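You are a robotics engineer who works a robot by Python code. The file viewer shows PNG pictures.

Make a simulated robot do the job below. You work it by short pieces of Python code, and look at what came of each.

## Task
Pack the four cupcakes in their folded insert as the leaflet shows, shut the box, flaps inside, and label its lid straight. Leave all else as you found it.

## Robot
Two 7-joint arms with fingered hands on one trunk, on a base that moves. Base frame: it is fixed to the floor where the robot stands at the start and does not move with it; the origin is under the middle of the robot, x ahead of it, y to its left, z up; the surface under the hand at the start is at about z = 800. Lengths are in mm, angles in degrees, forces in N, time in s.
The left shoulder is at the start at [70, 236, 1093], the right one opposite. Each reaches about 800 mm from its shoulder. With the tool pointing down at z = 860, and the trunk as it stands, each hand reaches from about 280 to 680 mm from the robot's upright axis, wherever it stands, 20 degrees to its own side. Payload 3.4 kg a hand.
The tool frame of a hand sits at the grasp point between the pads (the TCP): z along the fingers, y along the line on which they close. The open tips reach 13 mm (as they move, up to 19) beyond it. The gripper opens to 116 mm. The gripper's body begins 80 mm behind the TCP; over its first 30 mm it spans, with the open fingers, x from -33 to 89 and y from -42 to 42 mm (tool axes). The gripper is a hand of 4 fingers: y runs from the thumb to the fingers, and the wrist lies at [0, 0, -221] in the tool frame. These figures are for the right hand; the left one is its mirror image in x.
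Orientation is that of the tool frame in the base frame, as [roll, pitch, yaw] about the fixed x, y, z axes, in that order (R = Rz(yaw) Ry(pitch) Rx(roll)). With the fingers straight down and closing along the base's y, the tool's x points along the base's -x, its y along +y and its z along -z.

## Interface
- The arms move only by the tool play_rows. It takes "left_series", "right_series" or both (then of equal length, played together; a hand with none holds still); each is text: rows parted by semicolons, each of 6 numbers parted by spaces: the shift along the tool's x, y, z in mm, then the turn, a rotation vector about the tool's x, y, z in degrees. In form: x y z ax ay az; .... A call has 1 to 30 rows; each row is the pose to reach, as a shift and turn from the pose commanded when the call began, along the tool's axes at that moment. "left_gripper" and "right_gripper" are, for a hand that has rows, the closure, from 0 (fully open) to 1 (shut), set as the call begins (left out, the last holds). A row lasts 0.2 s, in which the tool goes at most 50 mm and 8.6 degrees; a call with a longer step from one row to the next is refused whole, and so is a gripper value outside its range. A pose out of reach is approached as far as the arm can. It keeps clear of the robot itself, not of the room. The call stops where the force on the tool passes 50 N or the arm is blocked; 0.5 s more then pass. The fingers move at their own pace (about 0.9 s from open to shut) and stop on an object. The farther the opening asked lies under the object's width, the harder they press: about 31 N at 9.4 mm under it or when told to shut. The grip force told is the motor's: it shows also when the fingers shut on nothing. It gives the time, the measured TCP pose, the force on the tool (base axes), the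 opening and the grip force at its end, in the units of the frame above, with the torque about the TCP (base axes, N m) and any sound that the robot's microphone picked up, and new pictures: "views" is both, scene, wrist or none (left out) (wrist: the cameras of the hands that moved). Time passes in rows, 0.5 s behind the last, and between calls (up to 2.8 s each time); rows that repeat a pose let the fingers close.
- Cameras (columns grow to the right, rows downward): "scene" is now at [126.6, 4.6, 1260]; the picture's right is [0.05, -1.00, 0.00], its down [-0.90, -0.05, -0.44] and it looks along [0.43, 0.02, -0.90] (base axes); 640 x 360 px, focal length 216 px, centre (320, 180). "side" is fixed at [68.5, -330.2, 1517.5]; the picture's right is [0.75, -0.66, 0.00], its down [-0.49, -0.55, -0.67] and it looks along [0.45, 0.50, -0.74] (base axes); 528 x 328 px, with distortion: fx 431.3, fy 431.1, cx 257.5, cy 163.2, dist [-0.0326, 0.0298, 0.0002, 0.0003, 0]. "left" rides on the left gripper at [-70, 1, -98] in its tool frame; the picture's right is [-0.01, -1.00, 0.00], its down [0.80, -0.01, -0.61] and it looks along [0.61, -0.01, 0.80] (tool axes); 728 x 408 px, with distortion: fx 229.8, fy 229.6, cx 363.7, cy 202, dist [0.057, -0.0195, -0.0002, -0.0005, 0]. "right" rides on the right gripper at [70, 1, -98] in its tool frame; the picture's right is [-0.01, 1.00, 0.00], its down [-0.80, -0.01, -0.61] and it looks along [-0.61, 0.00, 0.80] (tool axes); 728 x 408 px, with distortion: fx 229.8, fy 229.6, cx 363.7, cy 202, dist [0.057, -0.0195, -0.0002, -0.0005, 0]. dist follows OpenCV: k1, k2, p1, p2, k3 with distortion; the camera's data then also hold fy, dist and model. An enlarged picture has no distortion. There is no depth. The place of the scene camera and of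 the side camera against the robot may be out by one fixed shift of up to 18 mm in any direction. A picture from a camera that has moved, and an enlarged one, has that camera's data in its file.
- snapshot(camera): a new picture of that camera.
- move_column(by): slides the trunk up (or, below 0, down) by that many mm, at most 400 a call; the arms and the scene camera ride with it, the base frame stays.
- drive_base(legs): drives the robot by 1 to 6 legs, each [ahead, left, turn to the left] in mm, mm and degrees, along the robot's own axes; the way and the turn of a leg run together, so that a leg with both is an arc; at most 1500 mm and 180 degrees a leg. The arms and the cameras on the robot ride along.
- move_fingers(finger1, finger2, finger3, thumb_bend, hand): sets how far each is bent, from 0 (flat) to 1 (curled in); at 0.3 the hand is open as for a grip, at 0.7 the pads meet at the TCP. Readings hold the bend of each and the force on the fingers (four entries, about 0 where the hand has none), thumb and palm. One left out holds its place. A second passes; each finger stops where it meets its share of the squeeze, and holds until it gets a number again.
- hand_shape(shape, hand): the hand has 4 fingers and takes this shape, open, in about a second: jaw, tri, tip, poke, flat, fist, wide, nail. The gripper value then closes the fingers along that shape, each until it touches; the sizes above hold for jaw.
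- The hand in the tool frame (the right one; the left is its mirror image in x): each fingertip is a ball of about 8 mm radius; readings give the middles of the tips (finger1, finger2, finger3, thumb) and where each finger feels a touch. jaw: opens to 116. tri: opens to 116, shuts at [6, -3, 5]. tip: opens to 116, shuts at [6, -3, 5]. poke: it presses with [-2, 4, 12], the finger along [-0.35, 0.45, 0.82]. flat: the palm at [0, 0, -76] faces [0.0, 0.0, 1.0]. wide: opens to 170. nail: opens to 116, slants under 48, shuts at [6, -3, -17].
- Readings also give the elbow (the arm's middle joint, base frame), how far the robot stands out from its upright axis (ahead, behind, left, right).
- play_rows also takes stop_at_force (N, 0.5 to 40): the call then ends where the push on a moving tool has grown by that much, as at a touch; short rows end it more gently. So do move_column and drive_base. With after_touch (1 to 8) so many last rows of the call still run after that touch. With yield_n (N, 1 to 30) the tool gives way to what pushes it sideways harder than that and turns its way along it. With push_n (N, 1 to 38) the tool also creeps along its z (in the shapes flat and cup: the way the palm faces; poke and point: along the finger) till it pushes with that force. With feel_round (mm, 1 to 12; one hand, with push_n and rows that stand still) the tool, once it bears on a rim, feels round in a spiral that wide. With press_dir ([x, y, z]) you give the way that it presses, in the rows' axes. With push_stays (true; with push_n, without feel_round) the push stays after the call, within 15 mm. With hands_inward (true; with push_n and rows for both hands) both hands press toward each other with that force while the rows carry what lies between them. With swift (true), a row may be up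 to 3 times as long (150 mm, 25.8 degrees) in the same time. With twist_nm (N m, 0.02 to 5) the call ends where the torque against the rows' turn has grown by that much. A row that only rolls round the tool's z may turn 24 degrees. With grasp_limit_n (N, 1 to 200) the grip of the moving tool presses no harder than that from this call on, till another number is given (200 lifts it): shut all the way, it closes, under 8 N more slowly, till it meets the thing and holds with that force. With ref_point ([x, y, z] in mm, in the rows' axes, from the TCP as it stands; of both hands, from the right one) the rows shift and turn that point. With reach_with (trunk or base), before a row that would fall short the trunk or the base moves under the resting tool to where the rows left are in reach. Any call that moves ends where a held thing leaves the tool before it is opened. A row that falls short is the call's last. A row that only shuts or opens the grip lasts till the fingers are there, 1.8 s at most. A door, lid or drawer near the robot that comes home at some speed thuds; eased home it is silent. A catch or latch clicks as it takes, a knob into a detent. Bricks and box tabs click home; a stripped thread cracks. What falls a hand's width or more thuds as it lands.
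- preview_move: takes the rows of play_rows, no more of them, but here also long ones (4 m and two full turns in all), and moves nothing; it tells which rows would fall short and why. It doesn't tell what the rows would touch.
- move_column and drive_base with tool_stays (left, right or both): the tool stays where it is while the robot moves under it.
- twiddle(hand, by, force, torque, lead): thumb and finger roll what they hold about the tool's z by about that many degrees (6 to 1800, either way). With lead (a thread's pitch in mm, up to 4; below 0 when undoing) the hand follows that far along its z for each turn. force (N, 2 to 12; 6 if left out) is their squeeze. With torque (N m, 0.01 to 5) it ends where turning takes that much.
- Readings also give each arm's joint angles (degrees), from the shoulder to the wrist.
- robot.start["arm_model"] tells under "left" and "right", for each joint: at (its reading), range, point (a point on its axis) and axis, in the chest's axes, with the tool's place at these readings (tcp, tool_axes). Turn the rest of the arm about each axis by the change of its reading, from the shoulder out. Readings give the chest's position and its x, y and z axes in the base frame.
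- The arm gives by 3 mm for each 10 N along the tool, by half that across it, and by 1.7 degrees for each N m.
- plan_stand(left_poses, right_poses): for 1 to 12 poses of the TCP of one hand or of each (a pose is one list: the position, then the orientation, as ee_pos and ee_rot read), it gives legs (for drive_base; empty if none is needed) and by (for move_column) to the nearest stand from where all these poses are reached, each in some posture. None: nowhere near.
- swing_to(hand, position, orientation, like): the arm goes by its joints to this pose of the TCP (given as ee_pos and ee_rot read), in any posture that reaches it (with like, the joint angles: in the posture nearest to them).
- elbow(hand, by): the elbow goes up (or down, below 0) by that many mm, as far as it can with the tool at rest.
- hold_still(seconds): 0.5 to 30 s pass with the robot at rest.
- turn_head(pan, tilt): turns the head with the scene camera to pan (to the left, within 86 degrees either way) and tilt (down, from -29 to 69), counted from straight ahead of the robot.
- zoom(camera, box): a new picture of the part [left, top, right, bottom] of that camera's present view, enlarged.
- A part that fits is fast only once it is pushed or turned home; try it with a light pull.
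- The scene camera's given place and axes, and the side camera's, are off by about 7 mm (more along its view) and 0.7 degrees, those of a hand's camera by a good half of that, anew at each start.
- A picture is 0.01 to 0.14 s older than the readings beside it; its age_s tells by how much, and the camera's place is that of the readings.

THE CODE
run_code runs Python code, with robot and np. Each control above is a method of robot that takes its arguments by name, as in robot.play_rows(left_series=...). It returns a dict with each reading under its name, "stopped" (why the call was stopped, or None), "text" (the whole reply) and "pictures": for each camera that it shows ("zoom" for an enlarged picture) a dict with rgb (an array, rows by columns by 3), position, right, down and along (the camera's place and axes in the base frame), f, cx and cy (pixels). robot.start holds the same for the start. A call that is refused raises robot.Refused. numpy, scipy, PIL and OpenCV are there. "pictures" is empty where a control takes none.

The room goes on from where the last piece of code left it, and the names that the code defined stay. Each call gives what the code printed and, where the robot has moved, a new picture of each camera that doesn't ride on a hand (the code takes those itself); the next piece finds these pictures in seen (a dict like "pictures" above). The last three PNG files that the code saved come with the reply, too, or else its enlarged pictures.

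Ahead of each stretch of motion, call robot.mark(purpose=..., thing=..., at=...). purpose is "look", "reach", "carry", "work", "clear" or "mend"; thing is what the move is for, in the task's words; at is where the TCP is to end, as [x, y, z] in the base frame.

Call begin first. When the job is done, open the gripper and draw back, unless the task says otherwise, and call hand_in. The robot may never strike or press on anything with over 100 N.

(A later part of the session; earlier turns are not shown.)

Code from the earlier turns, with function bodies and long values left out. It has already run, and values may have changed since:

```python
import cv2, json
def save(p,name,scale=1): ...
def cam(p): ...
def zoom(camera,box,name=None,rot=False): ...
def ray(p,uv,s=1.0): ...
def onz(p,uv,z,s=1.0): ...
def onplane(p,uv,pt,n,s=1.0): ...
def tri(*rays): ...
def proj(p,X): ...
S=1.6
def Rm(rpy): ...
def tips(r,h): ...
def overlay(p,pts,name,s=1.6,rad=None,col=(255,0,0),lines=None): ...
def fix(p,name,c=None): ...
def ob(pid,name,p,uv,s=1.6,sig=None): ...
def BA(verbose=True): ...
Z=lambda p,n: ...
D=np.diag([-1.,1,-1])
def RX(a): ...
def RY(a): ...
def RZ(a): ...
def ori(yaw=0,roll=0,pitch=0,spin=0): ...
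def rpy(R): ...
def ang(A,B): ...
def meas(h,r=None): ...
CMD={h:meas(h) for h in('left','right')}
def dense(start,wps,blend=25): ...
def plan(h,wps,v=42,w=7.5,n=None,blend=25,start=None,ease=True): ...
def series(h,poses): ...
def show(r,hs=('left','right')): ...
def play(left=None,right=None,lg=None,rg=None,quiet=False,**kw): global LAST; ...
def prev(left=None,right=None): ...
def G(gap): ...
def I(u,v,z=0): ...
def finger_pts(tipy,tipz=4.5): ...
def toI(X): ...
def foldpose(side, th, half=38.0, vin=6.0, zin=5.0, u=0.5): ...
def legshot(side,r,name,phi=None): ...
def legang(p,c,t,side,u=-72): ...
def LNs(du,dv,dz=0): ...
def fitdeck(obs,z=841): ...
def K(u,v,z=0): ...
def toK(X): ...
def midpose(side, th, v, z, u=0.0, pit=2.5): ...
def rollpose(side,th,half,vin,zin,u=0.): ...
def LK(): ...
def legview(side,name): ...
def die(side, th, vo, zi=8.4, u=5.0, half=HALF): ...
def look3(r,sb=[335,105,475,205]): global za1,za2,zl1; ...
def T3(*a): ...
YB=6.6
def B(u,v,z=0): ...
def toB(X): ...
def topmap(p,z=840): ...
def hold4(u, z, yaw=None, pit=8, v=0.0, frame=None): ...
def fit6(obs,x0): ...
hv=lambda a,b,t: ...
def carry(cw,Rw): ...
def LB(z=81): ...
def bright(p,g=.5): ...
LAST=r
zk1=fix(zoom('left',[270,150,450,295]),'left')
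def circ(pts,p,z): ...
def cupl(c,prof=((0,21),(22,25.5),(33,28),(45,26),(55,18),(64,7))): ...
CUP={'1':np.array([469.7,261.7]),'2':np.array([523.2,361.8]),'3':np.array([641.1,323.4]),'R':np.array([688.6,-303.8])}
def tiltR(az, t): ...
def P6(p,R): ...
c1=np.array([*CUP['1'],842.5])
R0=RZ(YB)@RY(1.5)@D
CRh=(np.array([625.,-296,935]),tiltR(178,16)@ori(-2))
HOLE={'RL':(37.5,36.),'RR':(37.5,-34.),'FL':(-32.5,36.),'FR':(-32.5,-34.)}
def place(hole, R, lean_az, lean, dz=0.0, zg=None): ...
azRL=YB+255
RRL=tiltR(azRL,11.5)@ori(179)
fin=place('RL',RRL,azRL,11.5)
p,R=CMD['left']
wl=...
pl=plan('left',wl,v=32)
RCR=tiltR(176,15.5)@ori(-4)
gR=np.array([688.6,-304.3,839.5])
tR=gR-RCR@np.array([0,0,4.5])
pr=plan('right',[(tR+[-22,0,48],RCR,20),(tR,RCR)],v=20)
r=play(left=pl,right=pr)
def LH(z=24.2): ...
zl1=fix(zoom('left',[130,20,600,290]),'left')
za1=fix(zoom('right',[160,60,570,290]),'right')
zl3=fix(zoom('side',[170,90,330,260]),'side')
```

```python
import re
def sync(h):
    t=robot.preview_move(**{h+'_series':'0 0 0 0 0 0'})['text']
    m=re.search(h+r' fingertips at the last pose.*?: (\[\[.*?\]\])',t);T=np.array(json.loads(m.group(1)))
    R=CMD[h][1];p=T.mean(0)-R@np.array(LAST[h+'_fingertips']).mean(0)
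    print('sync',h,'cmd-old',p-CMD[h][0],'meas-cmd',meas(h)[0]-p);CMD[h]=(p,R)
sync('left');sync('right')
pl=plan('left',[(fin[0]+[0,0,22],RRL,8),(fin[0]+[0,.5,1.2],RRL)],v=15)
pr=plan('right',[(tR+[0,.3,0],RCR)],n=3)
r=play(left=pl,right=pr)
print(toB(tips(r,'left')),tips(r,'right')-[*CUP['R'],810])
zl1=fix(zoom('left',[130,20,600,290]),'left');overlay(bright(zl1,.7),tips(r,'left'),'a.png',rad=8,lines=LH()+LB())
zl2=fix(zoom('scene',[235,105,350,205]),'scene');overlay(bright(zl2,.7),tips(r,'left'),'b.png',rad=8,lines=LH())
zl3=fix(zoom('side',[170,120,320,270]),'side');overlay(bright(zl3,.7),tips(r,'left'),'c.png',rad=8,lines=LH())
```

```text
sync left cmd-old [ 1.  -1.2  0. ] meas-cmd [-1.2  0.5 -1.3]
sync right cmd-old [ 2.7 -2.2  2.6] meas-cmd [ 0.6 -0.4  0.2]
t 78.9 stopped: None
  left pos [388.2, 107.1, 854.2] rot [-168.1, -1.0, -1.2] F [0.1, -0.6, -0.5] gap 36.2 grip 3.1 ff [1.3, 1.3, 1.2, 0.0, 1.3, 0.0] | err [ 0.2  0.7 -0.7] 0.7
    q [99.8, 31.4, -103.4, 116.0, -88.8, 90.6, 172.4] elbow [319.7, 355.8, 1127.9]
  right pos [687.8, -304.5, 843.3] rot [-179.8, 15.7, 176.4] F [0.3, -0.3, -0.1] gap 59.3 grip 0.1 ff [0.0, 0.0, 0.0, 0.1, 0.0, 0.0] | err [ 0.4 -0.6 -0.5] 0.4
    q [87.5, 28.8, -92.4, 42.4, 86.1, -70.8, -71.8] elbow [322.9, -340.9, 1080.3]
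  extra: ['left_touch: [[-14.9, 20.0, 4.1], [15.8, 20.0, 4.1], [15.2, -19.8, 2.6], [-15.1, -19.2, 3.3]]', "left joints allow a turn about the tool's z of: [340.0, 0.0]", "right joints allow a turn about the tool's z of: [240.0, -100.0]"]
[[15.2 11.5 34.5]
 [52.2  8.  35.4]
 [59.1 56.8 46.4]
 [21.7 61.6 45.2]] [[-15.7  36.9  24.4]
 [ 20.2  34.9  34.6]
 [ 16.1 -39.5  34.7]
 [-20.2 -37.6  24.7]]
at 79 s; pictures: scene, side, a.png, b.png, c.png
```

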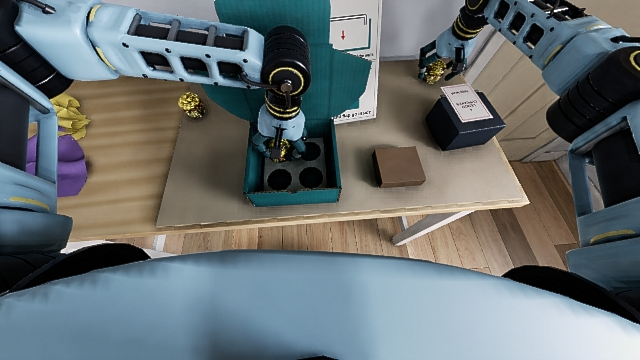

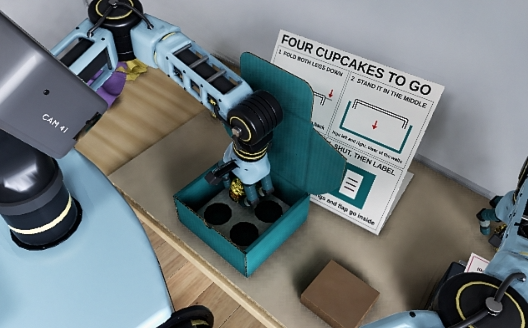

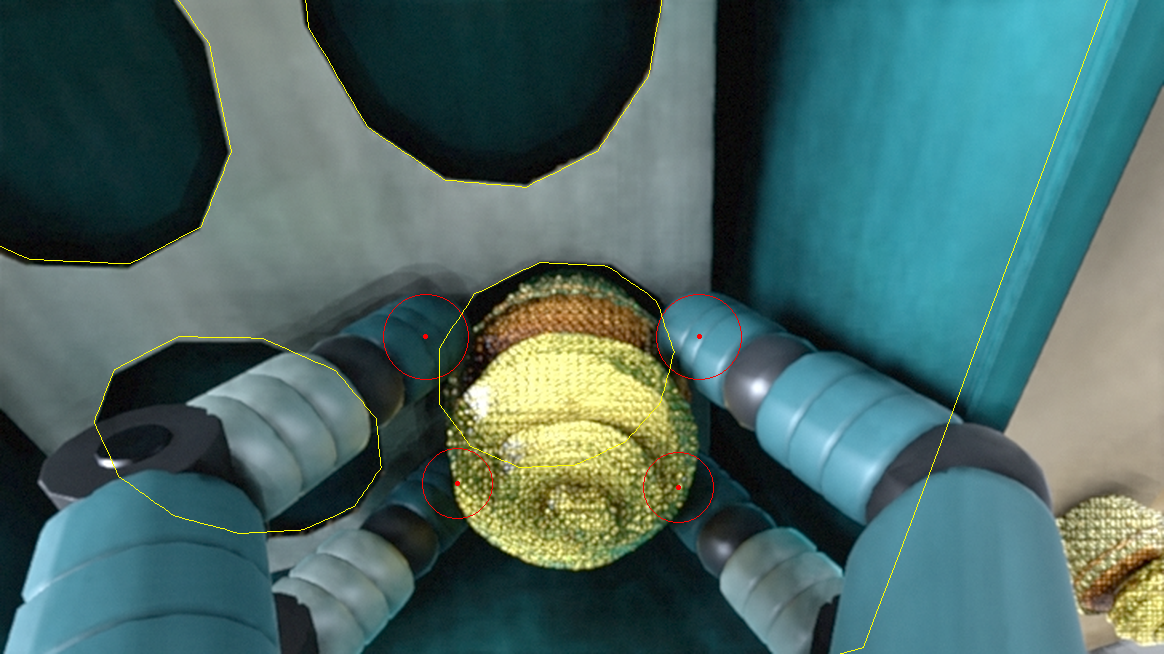

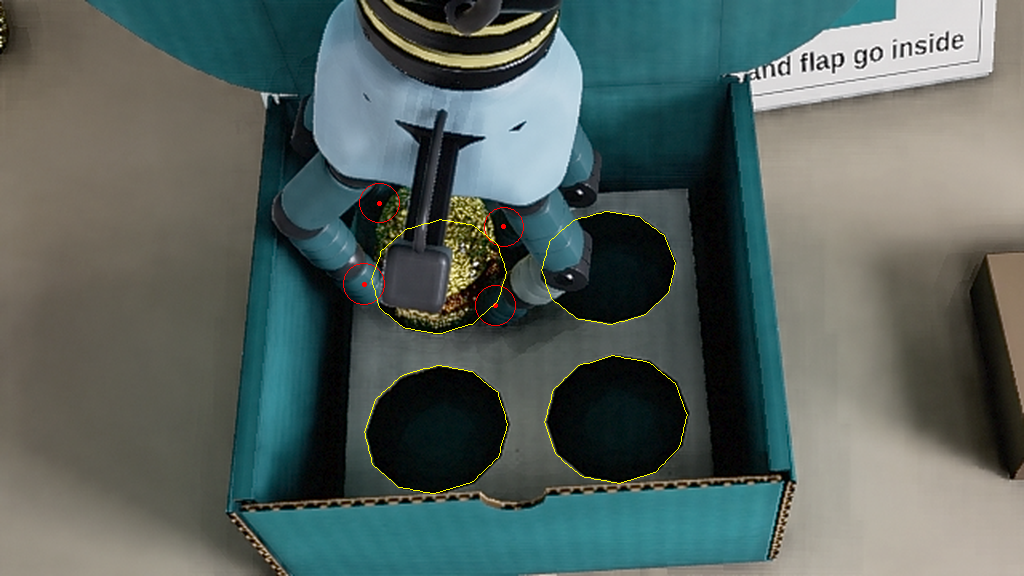

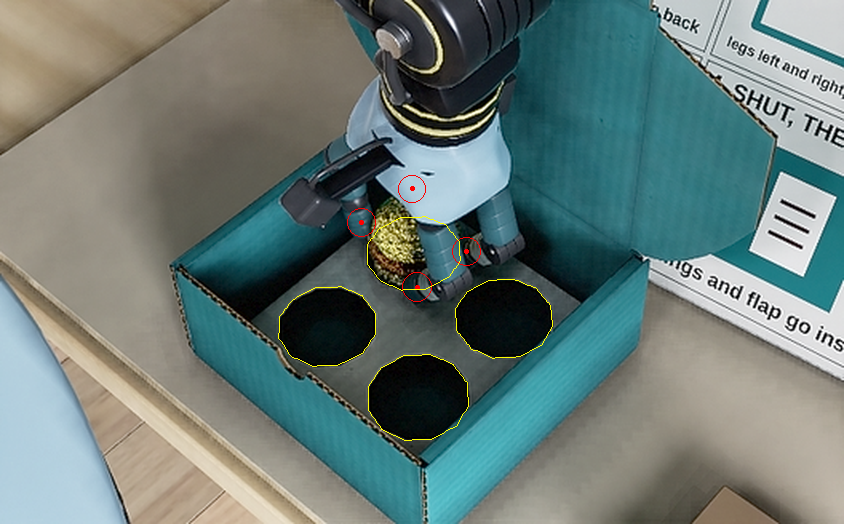

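```python
p,R=CMD['left']
pl=[(p,R)]*2+plan('left',[(p+[0,-1,30],RZ(-2)@R,12),(p+[-8,0,85],tiltR(azRL,6)@ori(165))],v=24)
pr=[CMD['right']]*len(pl)
robot.mark(purpose='clear',thing='first cupcake (left hand); the right hand grips the second',at=pl[-1][0].round().tolist())
r=play(left=pl,right=pr,lg=G(47),rg=1.0,grasp_limit_n=4)
print(r['right_fingertips'],tips(r,'right')-[*CUP['R'],810])
print('rear edge',onz(zk1,(470,654),810,S),onz(zk1,(1040,472),810,S))
def cupB(h): 
    c=B(*HOLE[h]);return [[(c[0]+r_*np.cos(t),c[1]+r_*np.sin(t),813+z) for t in np.linspace(0,2*np.pi,25)] for z,r_ in((30,27.5),(59,2))]
zl2=fix(zoom('scene',[235,105,350,205]),'scene');overlay(bright(zl2,.7),None,'a.png',lines=LH()+cupB('RL'))
za1=fix(zoom('right',[160,60,570,290]),'right');overlay(za1,tips(r,'right'),'b.png',rad=8,lines=cupl(CUP['R'],((0,20.5),(30,27.5))))
zl3=fix(zoom('side',[170,120,320,270]),'side');overlay(bright(zl3,.7),None,'c.png',lines=LH()+cupB('RL'))
```

```text
t 81.4 stopped: None
  left pos [380.1, 105.0, 939.9] rot [-173.8, 1.2, -14.9] F [0.5, 0.0, 0.7] gap 47.0 grip 0.0 ff [0.0, 0.1, 0.0, 0.1, 0.0, 0.0] | err [ 0.1 -1.4 -0. ] 0.6
    q [105.7, 36.9, -93.0, 118.1, -77.5, 95.9, 155.8] elbow [298.6, 379.1, 1153.4]
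  right pos [687.8, -304.5, 843.1] rot [-179.8, 15.7, 176.4] F [-0.4, -0.1, -0.5] gap 38.5 grip 3.9 ff [2.0, 1.6, 2.0, 0.1, 1.4, 0.1] | err [ 0.4 -0.6 -0.7] 0.4
    q [87.4, 28.7, -92.4, 42.3, 86.1, -70.8, -71.8] elbow [322.9, -341.7, 1081.7]
  extra: ['right_touch: [[14.8, 20.0, 4.7], [-14.9, 21.1, 4.8], [-16.2, -19.0, 5.3], [15.0, -21.1, 4.4]]', "left joints allow a turn about the tool's z of: [330.0, -20.0]", "right joints allow a turn about the tool's z of: [240.0, -100.0]"]
[[19.0, 26.0, 3.8], [-19.3, 26.0, 4.2], [-18.8, -24.9, 3.0], [18.7, -25.9, 4.3]] [[-16.4  26.3  24.2]
 [ 20.5  24.   34.2]
 [ 16.5 -26.7  35.4]
 [-19.3 -25.5  24. ]]
rear edge [728.8 172.5 810. ] [687.8 424.1 810. ]
at 81 s; pictures: scene, side, a.png, b.png, c.png
```

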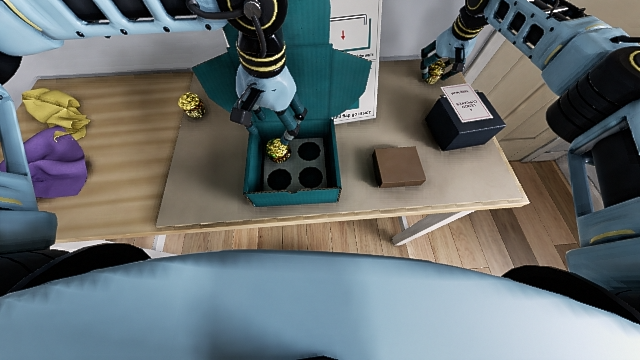

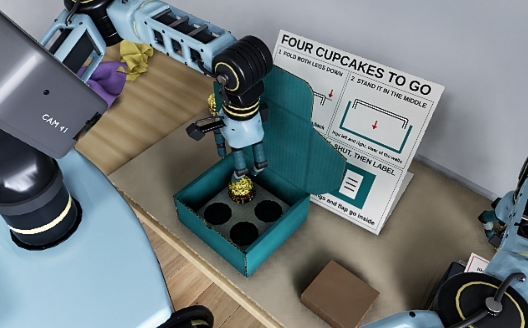

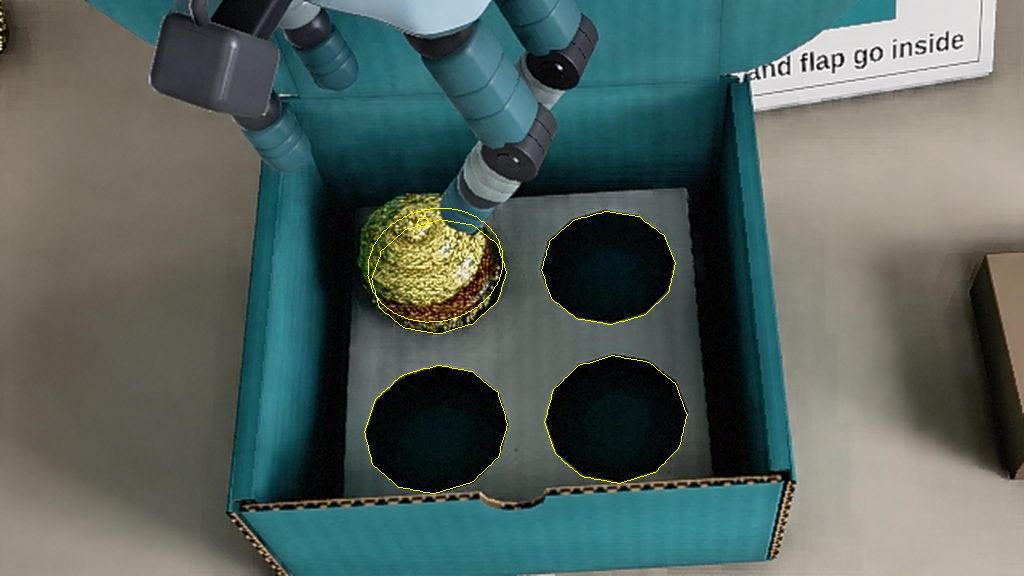

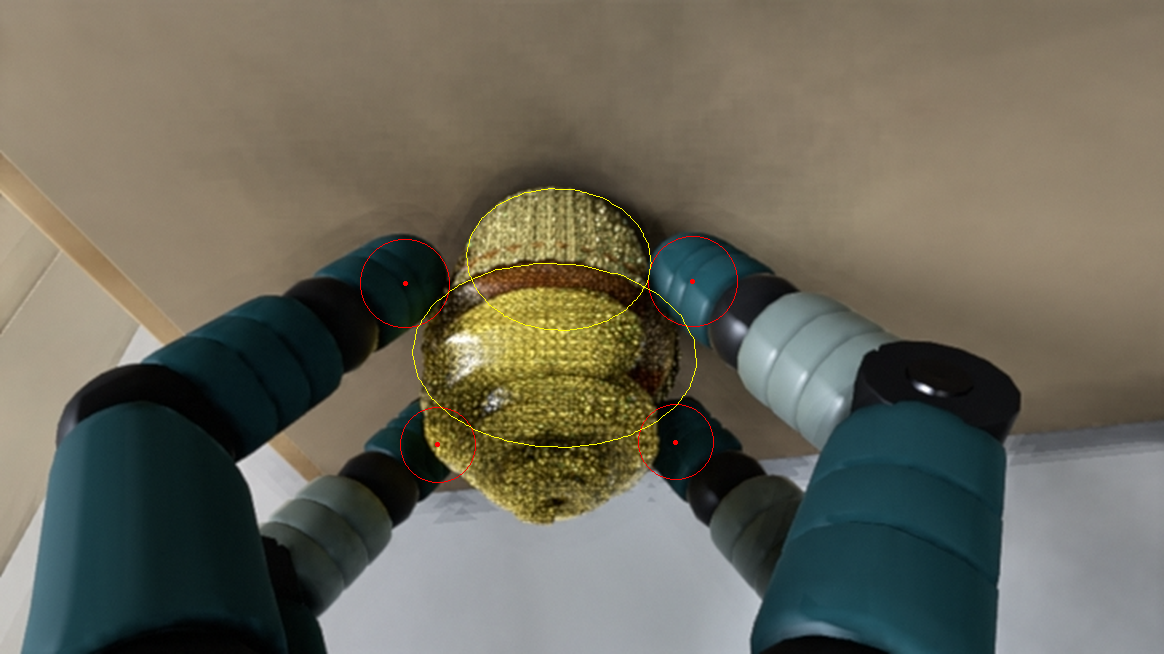

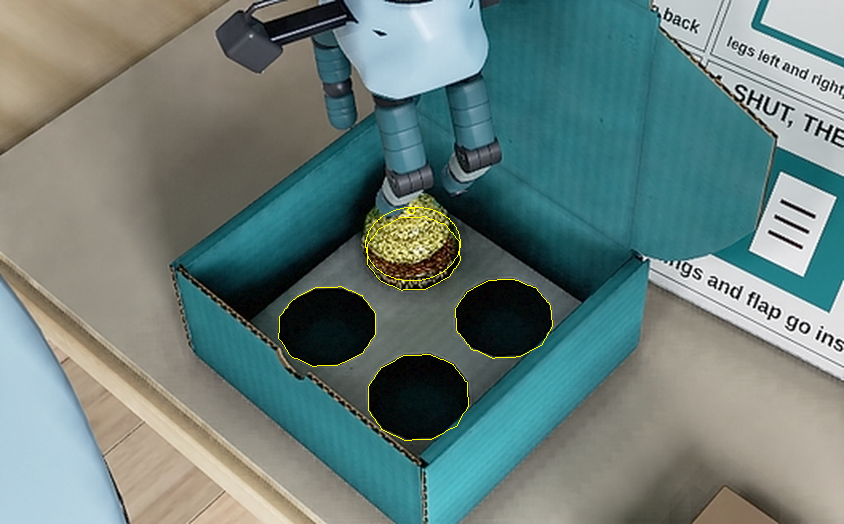

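```python
def place2(hole,R,axT,dz=0.):
    # axT: the cupcake's upward axis in the tool frame
    ax=R@axT;low=min((R@np.array([x,y,0]))[2] for x in(-19,19) for y in(-26,26));z=33.7-low+dz
    g=B(*HOLE[hole],24.2)+ax*(z-24.2)/ax[2]
    print('cup tilt',np.degrees(np.arccos(ax[2])).round(1),'base over floor',round(z-29.6*ax[2]-3,1))
    return (g-R@np.array([0,0,4.2]),R)
axR=meas('right')[1].T@np.array([0,0,1.])
RRR=RZ(YB)@RY(-11)@RX(-8.5)@D
finR=place2('RR',RRR,axR);print(toB(finR[0]))
p,R=CMD['right']
wr=[(p+[-2,0,16],R,6),(np.array([672.,-298,892]),R,25),(np.array([600.,-258,946]),tiltR(180,14)@ori(0),50),(np.array([445.,-172,955]),RZ(4)@RY(-12)@RX(-3)@D,40),(np.array([383.,-88,950]),RRR,40),(finR[0]+[0,0,82],RRR)]
pr=plan('right',wr,v=36)
c2=np.array([*CUP['2'],844.5])
wl=[(np.array([345.,215,950]),ori(140),40),(np.array([385.,335,945]),ori(118),45),(c2+[-22,0,62],ori(100),25),(c2+[0,0,25],ori(97),12),(c2,ori(97))]
pl=plan('left',wl,v=36,w=8)
print(len(pl),len(pr));N=max(len(pl),len(pr))
prev(left=pl+[pl[-1]]*(N+1-len(pl)),right=pr+[pr[-1]]*(N-len(pr))+[finR])
```

```text
cup tilt 9.3 base over floor 8.9
[[ 38.1 -31.   45.2]]
14 18
every row is in reach
left fingertips at the last pose, as now bent (base frame): [[489.0, 378.0, 842.0], [494.0, 340.0, 841.0], [555.0, 348.0, 840.0], [550.0, 386.0, 842.0]]
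right fingertips at the last pose, as now bent (base frame): [[375.0, 65.0, 841.0], [412.0, 69.0, 848.0], [417.0, 19.0, 856.0], [380.0, 13.0, 849.0]]
at 81 s; pictures: scene, side
```

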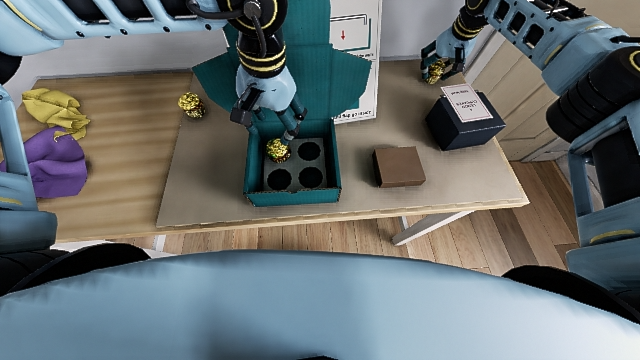

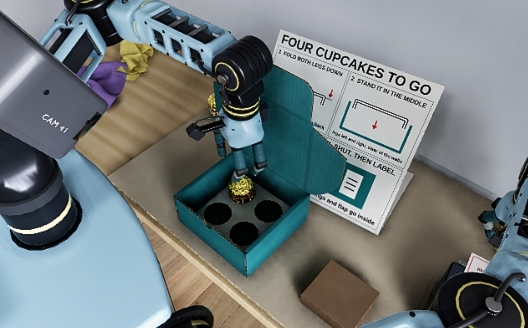

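```python
def sync(h,quiet=False):
    def at(s):
        t=robot.preview_move(**{h+'_series':s})['text']
        return np.array(json.loads(re.search(h+r' fingertips at the last pose.*?: (\[\[.*?\]\])',t).group(1))).mean(0)
    T0=at('0 0 0 0 0 0');ex=at('1500 0 0 0 0 0')-T0;ey=at('0 1500 0 0 0 0')-T0
    ex/=np.linalg.norm(ex);ey/=np.linalg.norm(ey);U_,_,Vt=np.linalg.svd(np.stack([ex,ey,np.cross(ex,ey)],1));R=U_@Vt
    p=T0-R@np.array(LAST[h+'_fingertips']).mean(0)
    if not quiet: print('sync',h,'cmd-old',p-CMD[h][0],round(ang(R,CMD[h][1]),2),'meas-cmd',meas(h)[0]-p,round(ang(R,meas(h)[1]),2))
    CMD[h]=(p,R)
sync('left');sync('right')
pr=plan('right',wr,v=36);pl=plan('left',wl,v=36,w=8)
robot.mark(purpose='carry',thing='second cupcake (right hand); the left hand reaches for the third',at=finR[0].round().tolist())
r=play(left=pl,right=pr,lg=G(60))
print(r['right_fingertips'],tips(r,'left')-[*CUP['2'],810])
zl1=fix(zoom('left',[160,60,570,290]),'left');overlay(zl1,tips(r,'left'),'a.png',rad=8,lines=cupl(CUP['2'],((0,20.5),(30,27.5))))
za1=fix(zoom('right',[130,20,600,290]),'right');overlay(bright(za1,.7),tips(r,'right'),'b.png',rad=8,lines=LH()+LB())
zl3=fix(zoom('scene',[235,60,365,205]),'scene');overlay(bright(zl3,.7),tips(r,'right'),'c.png',rad=8,lines=LH())
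```

```text
sync left cmd-old [-0.1 -0.3  0.3] 0.45 meas-cmd [ 0.2 -1.2 -0.3] 0.19
sync right cmd-old [-0.1 -0.  -0.2] 0.48 meas-cmd [ 0.5 -0.5 -0.6] 0.13
t 86.3 stopped: None
  left pos [524.2, 361.0, 844.5] rot [179.8, -0.2, -83.1] F [-0.7, -0.2, -0.9] gap 59.2 grip 0.0 ff [0.0, 0.1, 0.0, 0.1, 0.0, 0.0] | err [ 1.  -0.8  0. ] 0.3
    q [90.9, 59.1, -95.4, 83.1, -88.9, 85.5, 30.8] elbow [235.8, 455.5, 1088.6]
  right pos [396.3, 44.9, 938.6] rot [-171.5, 10.8, -173.3] F [-0.8, 0.0, -0.1] gap 36.9 grip 2.6 ff [1.0, 1.2, 1.3, 0.0, 0.9, 0.0] | err [-0.7  1.5  1.4] 0.2
    q [105.4, 5.4, -92.1, 98.9, 93.6, -94.8, -3.3] elbow [334.6, -232.8, 1159.9]
  extra: ['right_touch: [[16.1, 20.0, 4.5], [-15.6, 19.9, 5.7], [-16.2, -18.9, 5.3], [14.4, -20.9, 4.0]]', "left joints allow a turn about the tool's z of: [200.0, -140.0]", "right joints allow a turn about the tool's z of: [200.0, -160.0]"]
[[19.0, 26.0, 3.8], [-18.8, 26.2, 4.4], [-18.8, -24.9, 3.0], [19.1, -24.5, 3.8]] [[-39.6  13.8  29.6]
 [-34.2 -23.6  30.5]
 [ 41.1 -15.6  30. ]
 [ 36.4  22.3  30.2]]
at 86 s; pictures: scene, side, a.png, b.png, c.png
```

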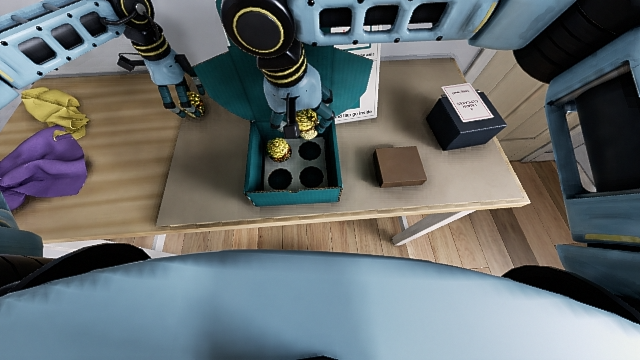

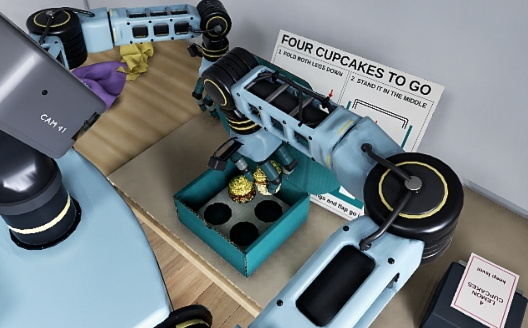

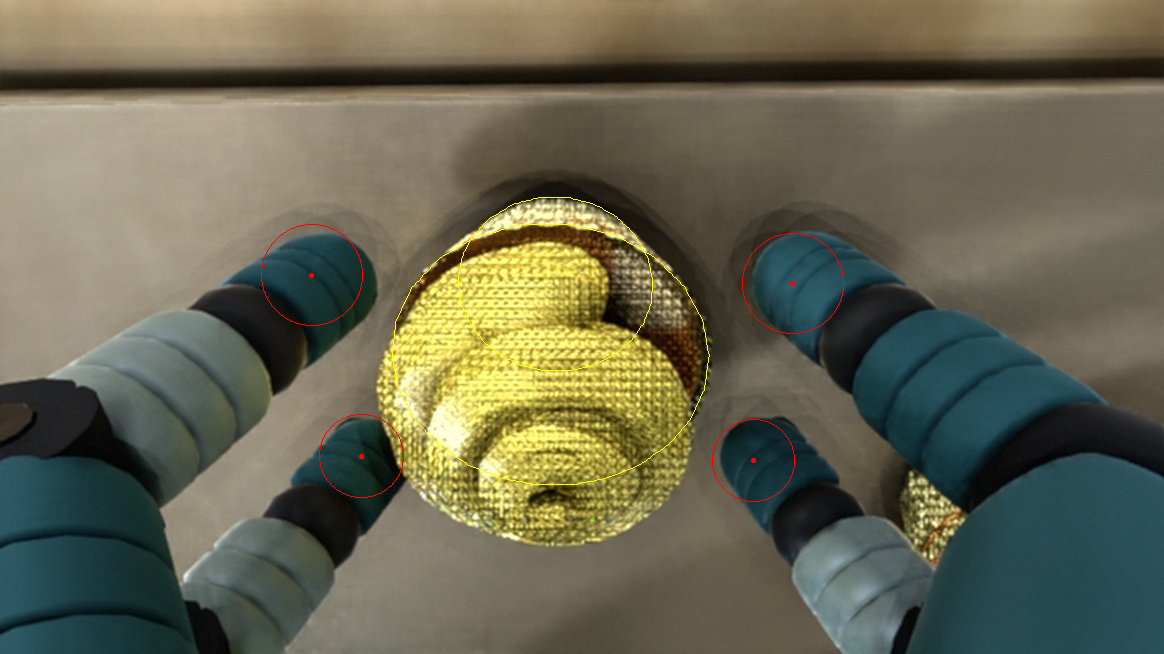

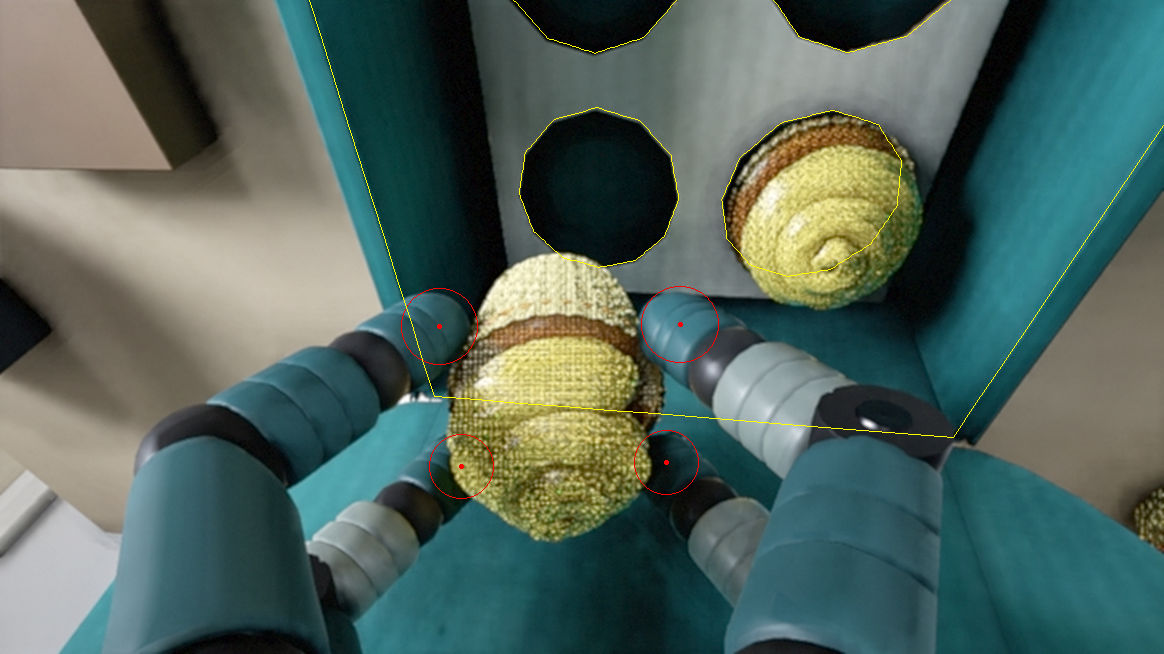

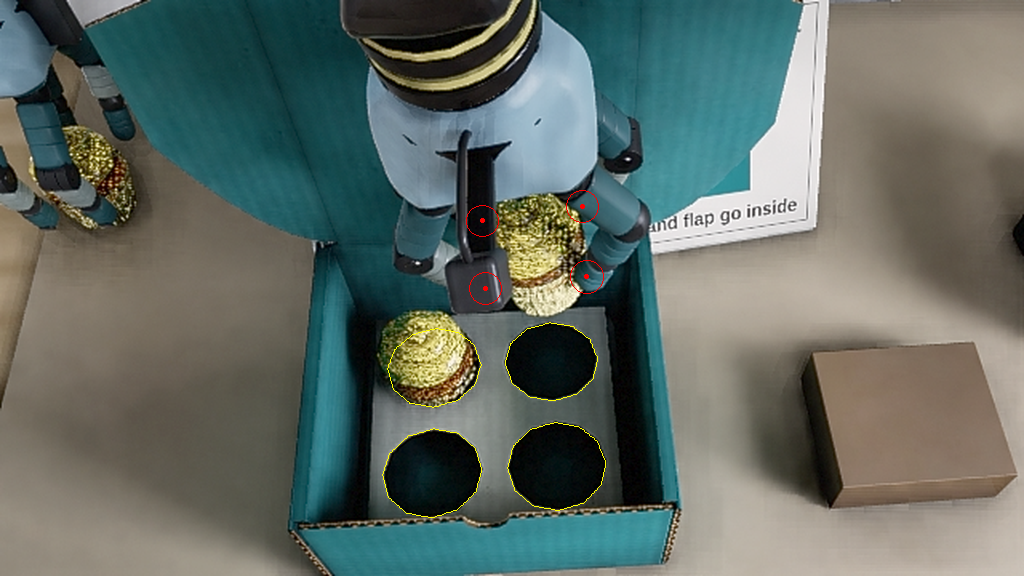

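```python
pr=plan('right',[(finR[0]+[0,-.5,22],RRR,8),(finR[0]+[0,-.7,0.3],RRR)],v=15)
pl=[CMD['left']]*len(pr)
r=play(left=pl,right=pr,lg=1.0,grasp_limit_n=4)
print(toB(tips(r,'right')),r['left_fingertips'])
za1=fix(zoom('right',[130,20,600,290]),'right');overlay(bright(za1,.7),tips(r,'right'),'b.png',rad=8,lines=LH()+LB())
zl3=fix(zoom('scene',[235,105,350,205]),'scene');overlay(bright(zl3,.7),tips(r,'right'),'c.png',rad=8,lines=LH())
```

```text
t 88.4 stopped: None
  left pos [524.2, 361.1, 844.3] rot [179.8, -0.2, -83.1] F [0.2, 0.9, -0.4] gap 38.8 grip 3.6 ff [2.0, 1.8, 2.1, 0.0, 1.6, 0.0] | err [ 1.  -0.7 -0.2] 0.3
    q [90.6, 59.1, -95.5, 83.1, -89.0, 85.1, 30.8] elbow [234.2, 453.9, 1094.0]
  right pos [397.2, 43.4, 855.0] rot [-171.5, 10.8, -173.2] F [-0.7, -0.5, 1.3] gap 37.1 grip 2.8 ff [1.7, 1.0, 1.2, 0.0, 0.8, 0.0] | err [ 0.2  0.7 -0.5] 0.3
    q [98.2, 4.7, -100.5, 100.4, 85.1, -87.1, -0.2] elbow [343.3, -229.8, 1125.7]
  extra: ['left_touch: [[-16.4, 20.5, 4.2], [15.8, 19.2, 4.3], [16.1, -20.1, 4.1], [-16.4, -19.8, 3.7]]', 'right_touch: [[18.8, 23.1, 8.2], [-14.4, 19.9, 5.7], [-16.4, -18.8, 5.1], [14.6, -20.4, 3.9]]', "left joints allow a turn about the tool's z of: [200.0, -140.0]", "right joints allow a turn about the tool's z of: [170.0, -170.0]"]
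[[ 21.1  -5.9  34. ]
 [ 58.6  -6.   40.3]
 [ 56.8 -56.   49.2]
 [ 19.7 -55.9  41.3]] [[-18.7, 26.0, 3.8], [19.2, 26.1, 3.9], [19.2, -26.0, 3.5], [-18.4, -25.7, 4.4]]
at 88 s; pictures: scene, side, b.png, c.png
```

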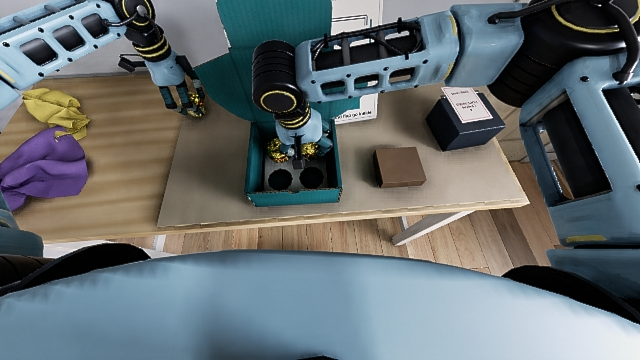

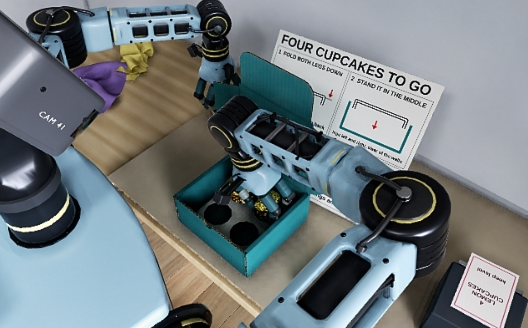

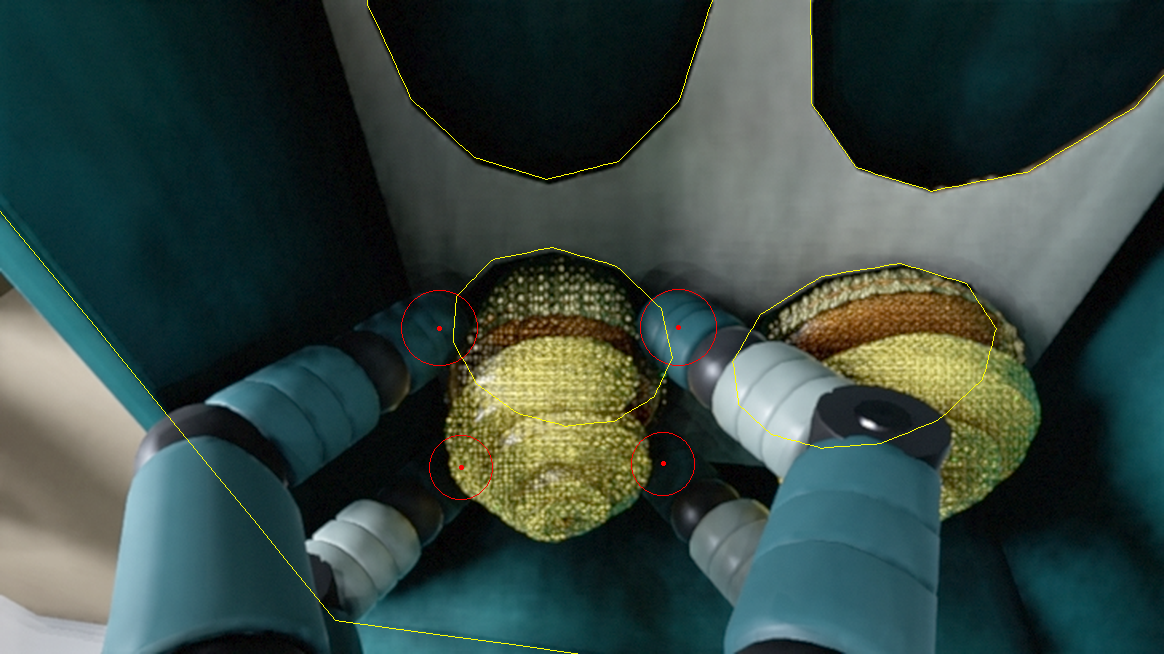

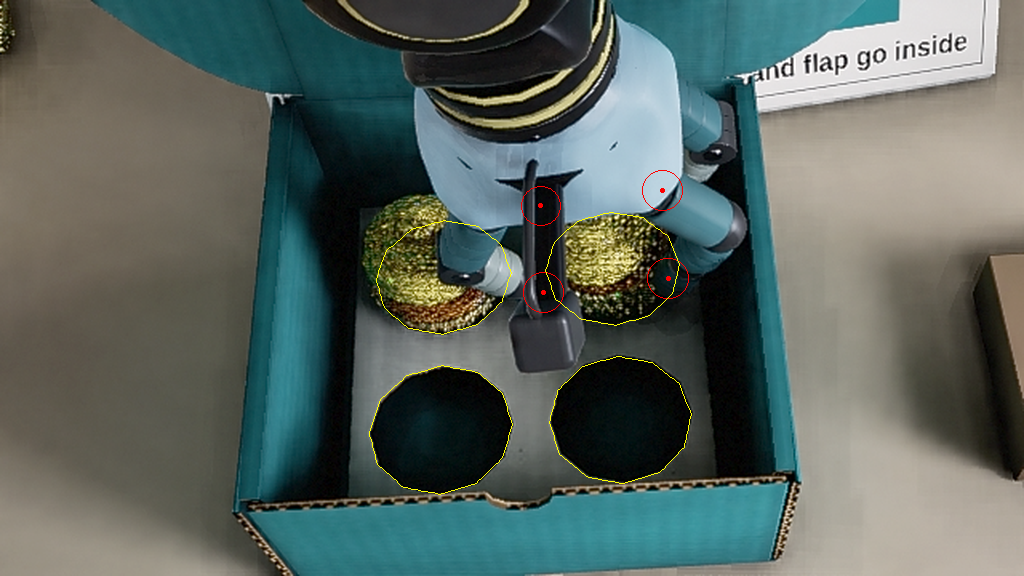

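```python
axL=meas('left')[1].T@np.array([0,0,1.])
RF=RZ(YB)@RY(9.5)@RZ(90)@D
finL=place2('FR',RF,axL,dz=1.0);print(toB(finL[0]))
p,R=CMD['right']
pr=[(p+[0,0,.7],R),(p+[0,0,1.5],R)]
park=(np.array([375.,-185,965]),ori(YB,8,-4))
pr+=plan('right',[(p+[-2,1,32],R,12),(p+[-12,-4,92],R,30),(np.array([372.,-70,962]),ori(YB,0,-6),40),park],v=36,start=pr[-1])
p,R=CMD['left']
wl=[(p+[0,0,22],R,10),(np.array([480.,355,930]),R,35),(np.array([355.,320,945]),ori(96.6),40),(np.array([326.,190,948]),RZ(YB)@RY(4)@RZ(90)@D,40),(finL[0]+[0,0,84],RF)]
pl=plan('left',wl,v=34)
print(len(pl),len(pr));N=max(len(pl),len(pr))
prev(left=pl+[finL],right=pr+[pr[-1]]*(N+1-len(pr)))
robot.mark(purpose='carry',thing='third cupcake (left hand); the right hand lets go of the second',at=finL[0].round().tolist())
r=play(left=pl,right=pr,rg=G(47))
print(r['left_fingertips'])
zl1=fix(zoom('left',[130,20,600,290]),'left');overlay(bright(zl1,.8),tips(r,'left'),'a.png',rad=8,lines=LH()+LB())
zl3=fix(zoom('side',[170,120,320,270]),'side');overlay(bright(zl3,.7),None,'c.png',lines=LH()+cupB('RL')+cupB('RR'))
```

```text
cup tilt 9.3 base over floor 6.8
[[-29.4 -34.1  43.1]]
17 13
every row is in reach
left fingertips at the last pose, as now bent (base frame): [[302.0, 49.0, 853.0], [306.0, 11.0, 853.0], [357.0, 17.0, 845.0], [353.0, 55.0, 845.0]]
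right fingertips at the last pose, as now bent (base frame): [[353.0, -161.0, 964.0], [391.0, -157.0, 966.0], [397.0, -207.0, 959.0], [359.0, -211.0, 956.0]]
t 93.2 stopped: None
  left pos [331.7, 32.2, 936.9] rot [170.7, 0.1, -83.2] F [-0.7, 0.5, -0.7] gap 37.8 grip 3.9 ff [1.6, 1.5, 1.8, 0.0, 1.5, 0.0] | err [ 1.5 -0.4 -0.2] 0.3
    q [102.7, 27.9, -90.1, 114.5, -68.2, 90.1, 93.6] elbow [318.4, 337.7, 1146.0]
  right pos [377.1, -184.7, 966.4] rot [171.9, 4.0, -173.9] F [1.2, -1.1, 0.2] gap 47.5 grip 0.1 ff [0.0, 0.0, 0.0, 0.0, 0.1, 0.0] | err [2.1 0.3 1.4] 0.1
    q [100.9, 64.9, -82.2, 127.4, 105.4, -92.1, -32.0] elbow [209.2, -471.8, 1122.0]
  extra: ['left_touch: [[-16.1, 19.2, 4.1], [15.4, 19.5, 3.9], [15.5, -19.1, 4.1], [-16.4, -19.5, 3.9]]', "left joints allow a turn about the tool's z of: [270.0, -130.0]", "right joints allow a turn about the tool's z of: [200.0, -140.0]"]
[[-18.9, 25.2, 4.2], [19.2, 26.1, 3.9], [19.5, -24.2, 3.9], [-18.4, -25.7, 4.4]]
at 93 s; pictures: scene, side, a.png, c.png
```

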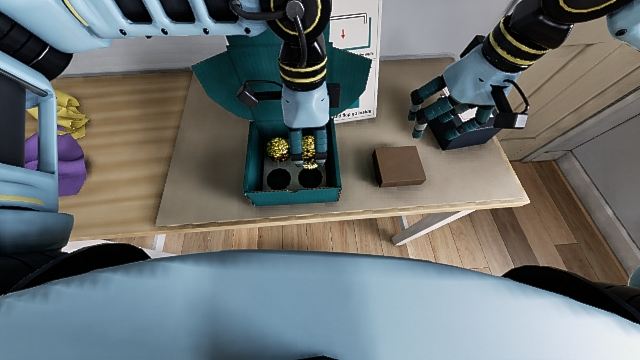

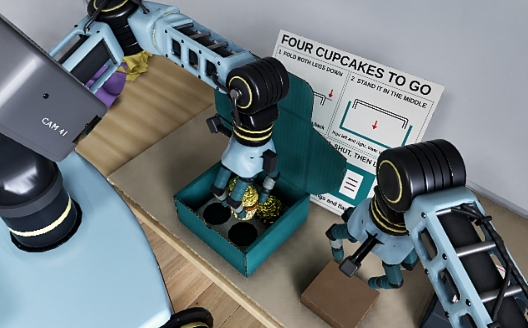

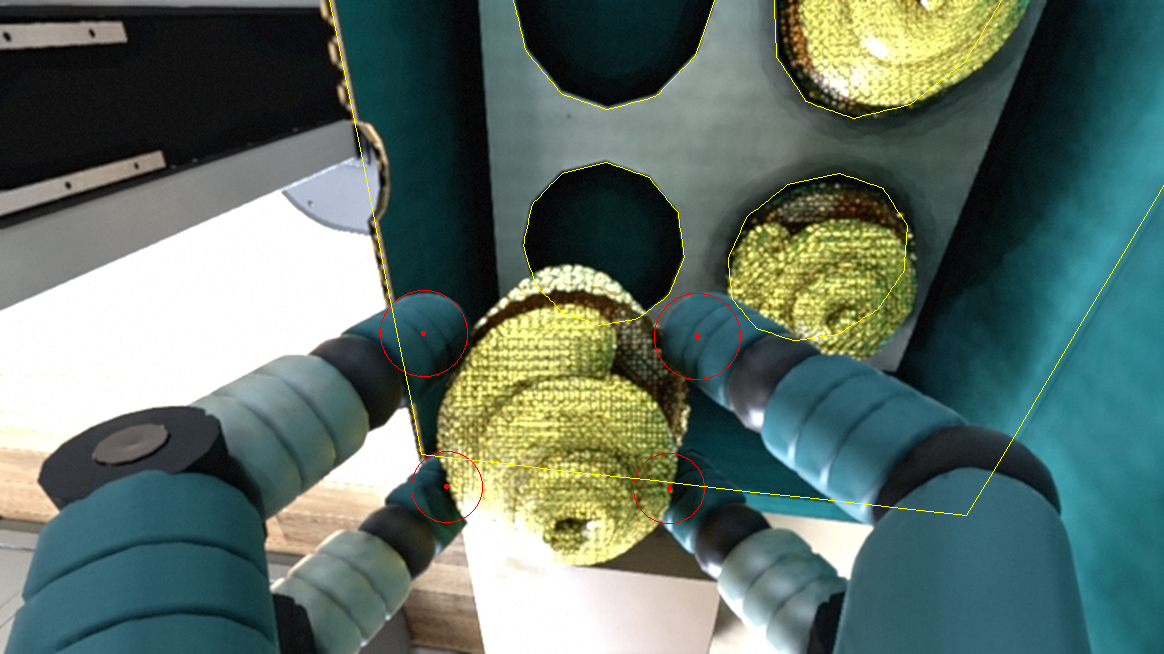

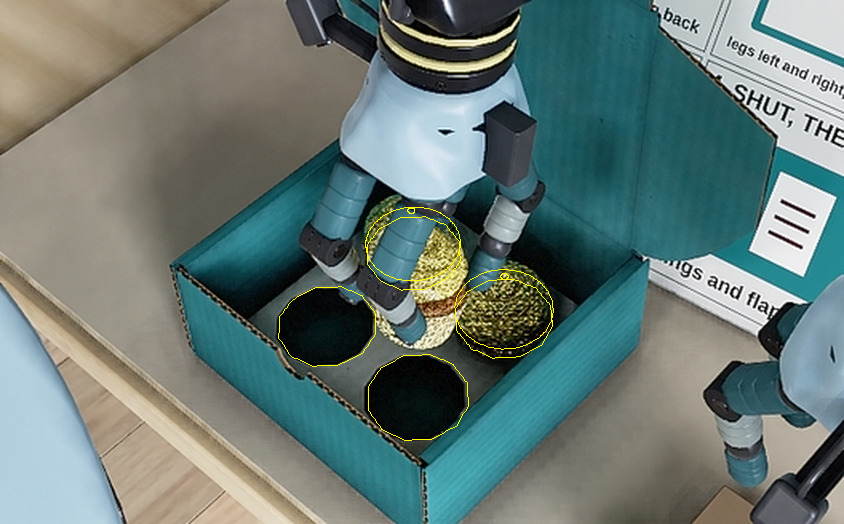

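```python
r=play(left=plan('left',[(finL[0]+[-1,.3,22],RF,8),(finL[0]+[-1,.3,0.5],RF)],v=15))
print(toB(tips(r,'left')))
zl1=fix(zoom('left',[130,20,600,290]),'left');overlay(bright(zl1,.8),tips(r,'left'),'a.png',rad=8,lines=LH()+LB())
```

```text
t 95.2 stopped: None
  left pos [329.9, 33.2, 853.2] rot [170.7, 0.1, -83.2] F [0.3, 0.6, -0.5] gap 37.7 grip 3.7 ff [1.6, 1.7, 1.9, 0.0, 1.3, 0.1] | err [ 0.7  0.3 -0.4] 0.3
    q [95.8, 27.7, -98.7, 116.6, -78.8, 81.7, 93.8] elbow [325.5, 337.7, 1113.4]
  extra: ['left_touch: [[-15.3, 18.3, 3.7], [16.4, 18.6, 3.4], [15.9, -19.0, 5.0], [-16.3, -18.8, 4.3]]', "left joints allow a turn about the tool's z of: [260.0, -80.0]"]
[[-55.9 -14.2  42.6]
 [-56.  -52.7  43.5]
 [ -6.3 -52.8  35.4]
 [ -5.1 -14.9  34.7]]
at 95 s; pictures: scene, side, a.png
```

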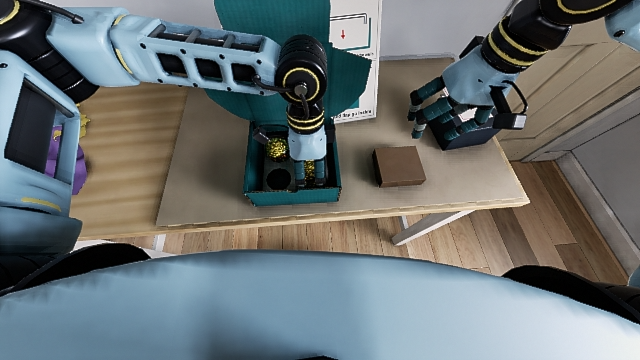

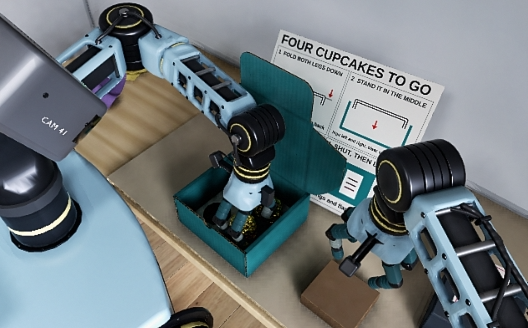

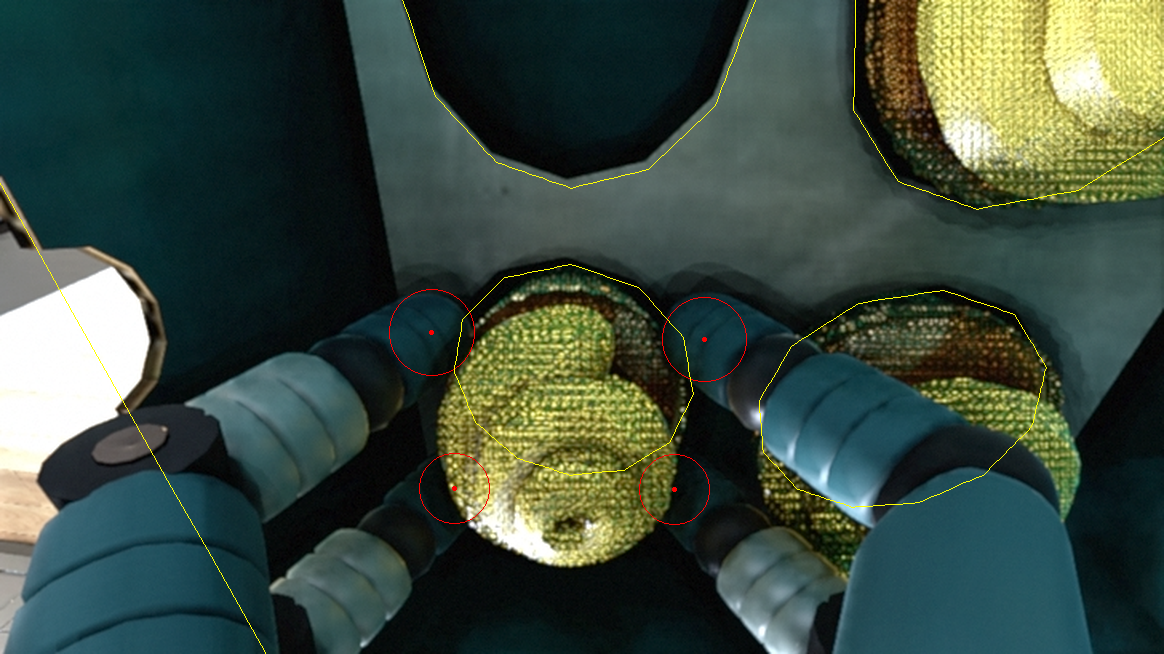

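```python
p,R=CMD['left']
pl=[(p+[0,0,.5],R),(p+[0,0,1.2],R)]
c3=np.array([*CUP['3'],844.5]);R3=tiltR(185,2)@ori(168)
pl+=plan('left',[(p+[1,0,32],R,12),(p+[0,6,92],R,30),(np.array([326.,190,950]),ori(105),45),(np.array([365.,328,948]),ori(125),50),(np.array([560.,335,935]),tiltR(185,4)@ori(160),40),(c3+[-18,2,66],R3)],v=42,w=8,start=pl[-1])
print(len(pl));prev(left=pl+[(c3,R3)])
robot.mark(purpose='reach',thing='fourth cupcake (after letting go of the third)',at=c3.round().tolist())
r=play(left=pl,lg=G(47))
zl1=fix(zoom('left',[200,60,530,260]),'left');overlay(zl1,tips(r,'left'),'a.png',rad=8,lines=cupl(CUP['3'],((0,20.5),(30,27.5),(59,2))))
zl3=fix(zoom('scene',[235,105,350,205]),'scene');overlay(bright(zl3,.7),None,'c.png',lines=LH()+cupB('RL')+cupB('RR')+cupB('FR'))
```

```text
19
every row is in reach
left fingertips at the last pose, as now bent (base frame): [[617.0, 302.0, 839.0], [654.0, 294.0, 841.0], [665.0, 344.0, 841.0], [628.0, 353.0, 840.0]]
t 100.9 stopped: None
  left pos [623.2, 326.3, 910.7] rot [-179.2, -1.9, -12.1] F [-0.4, -0.2, 0.5] gap 46.6 grip 0.0 ff [0.0, 0.1, 0.0, 0.1, 0.0, 0.0] | err [0.1 0.9 0.2] 0.2
    q [97.0, 34.4, -95.9, 47.8, -85.3, 90.3, 91.0] elbow [308.9, 366.2, 1117.9]
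  extra: ["left joints allow a turn about the tool's z of: [260.0, -80.0]"]
at 101 s; pictures: scene, side, a.png, c.png
```

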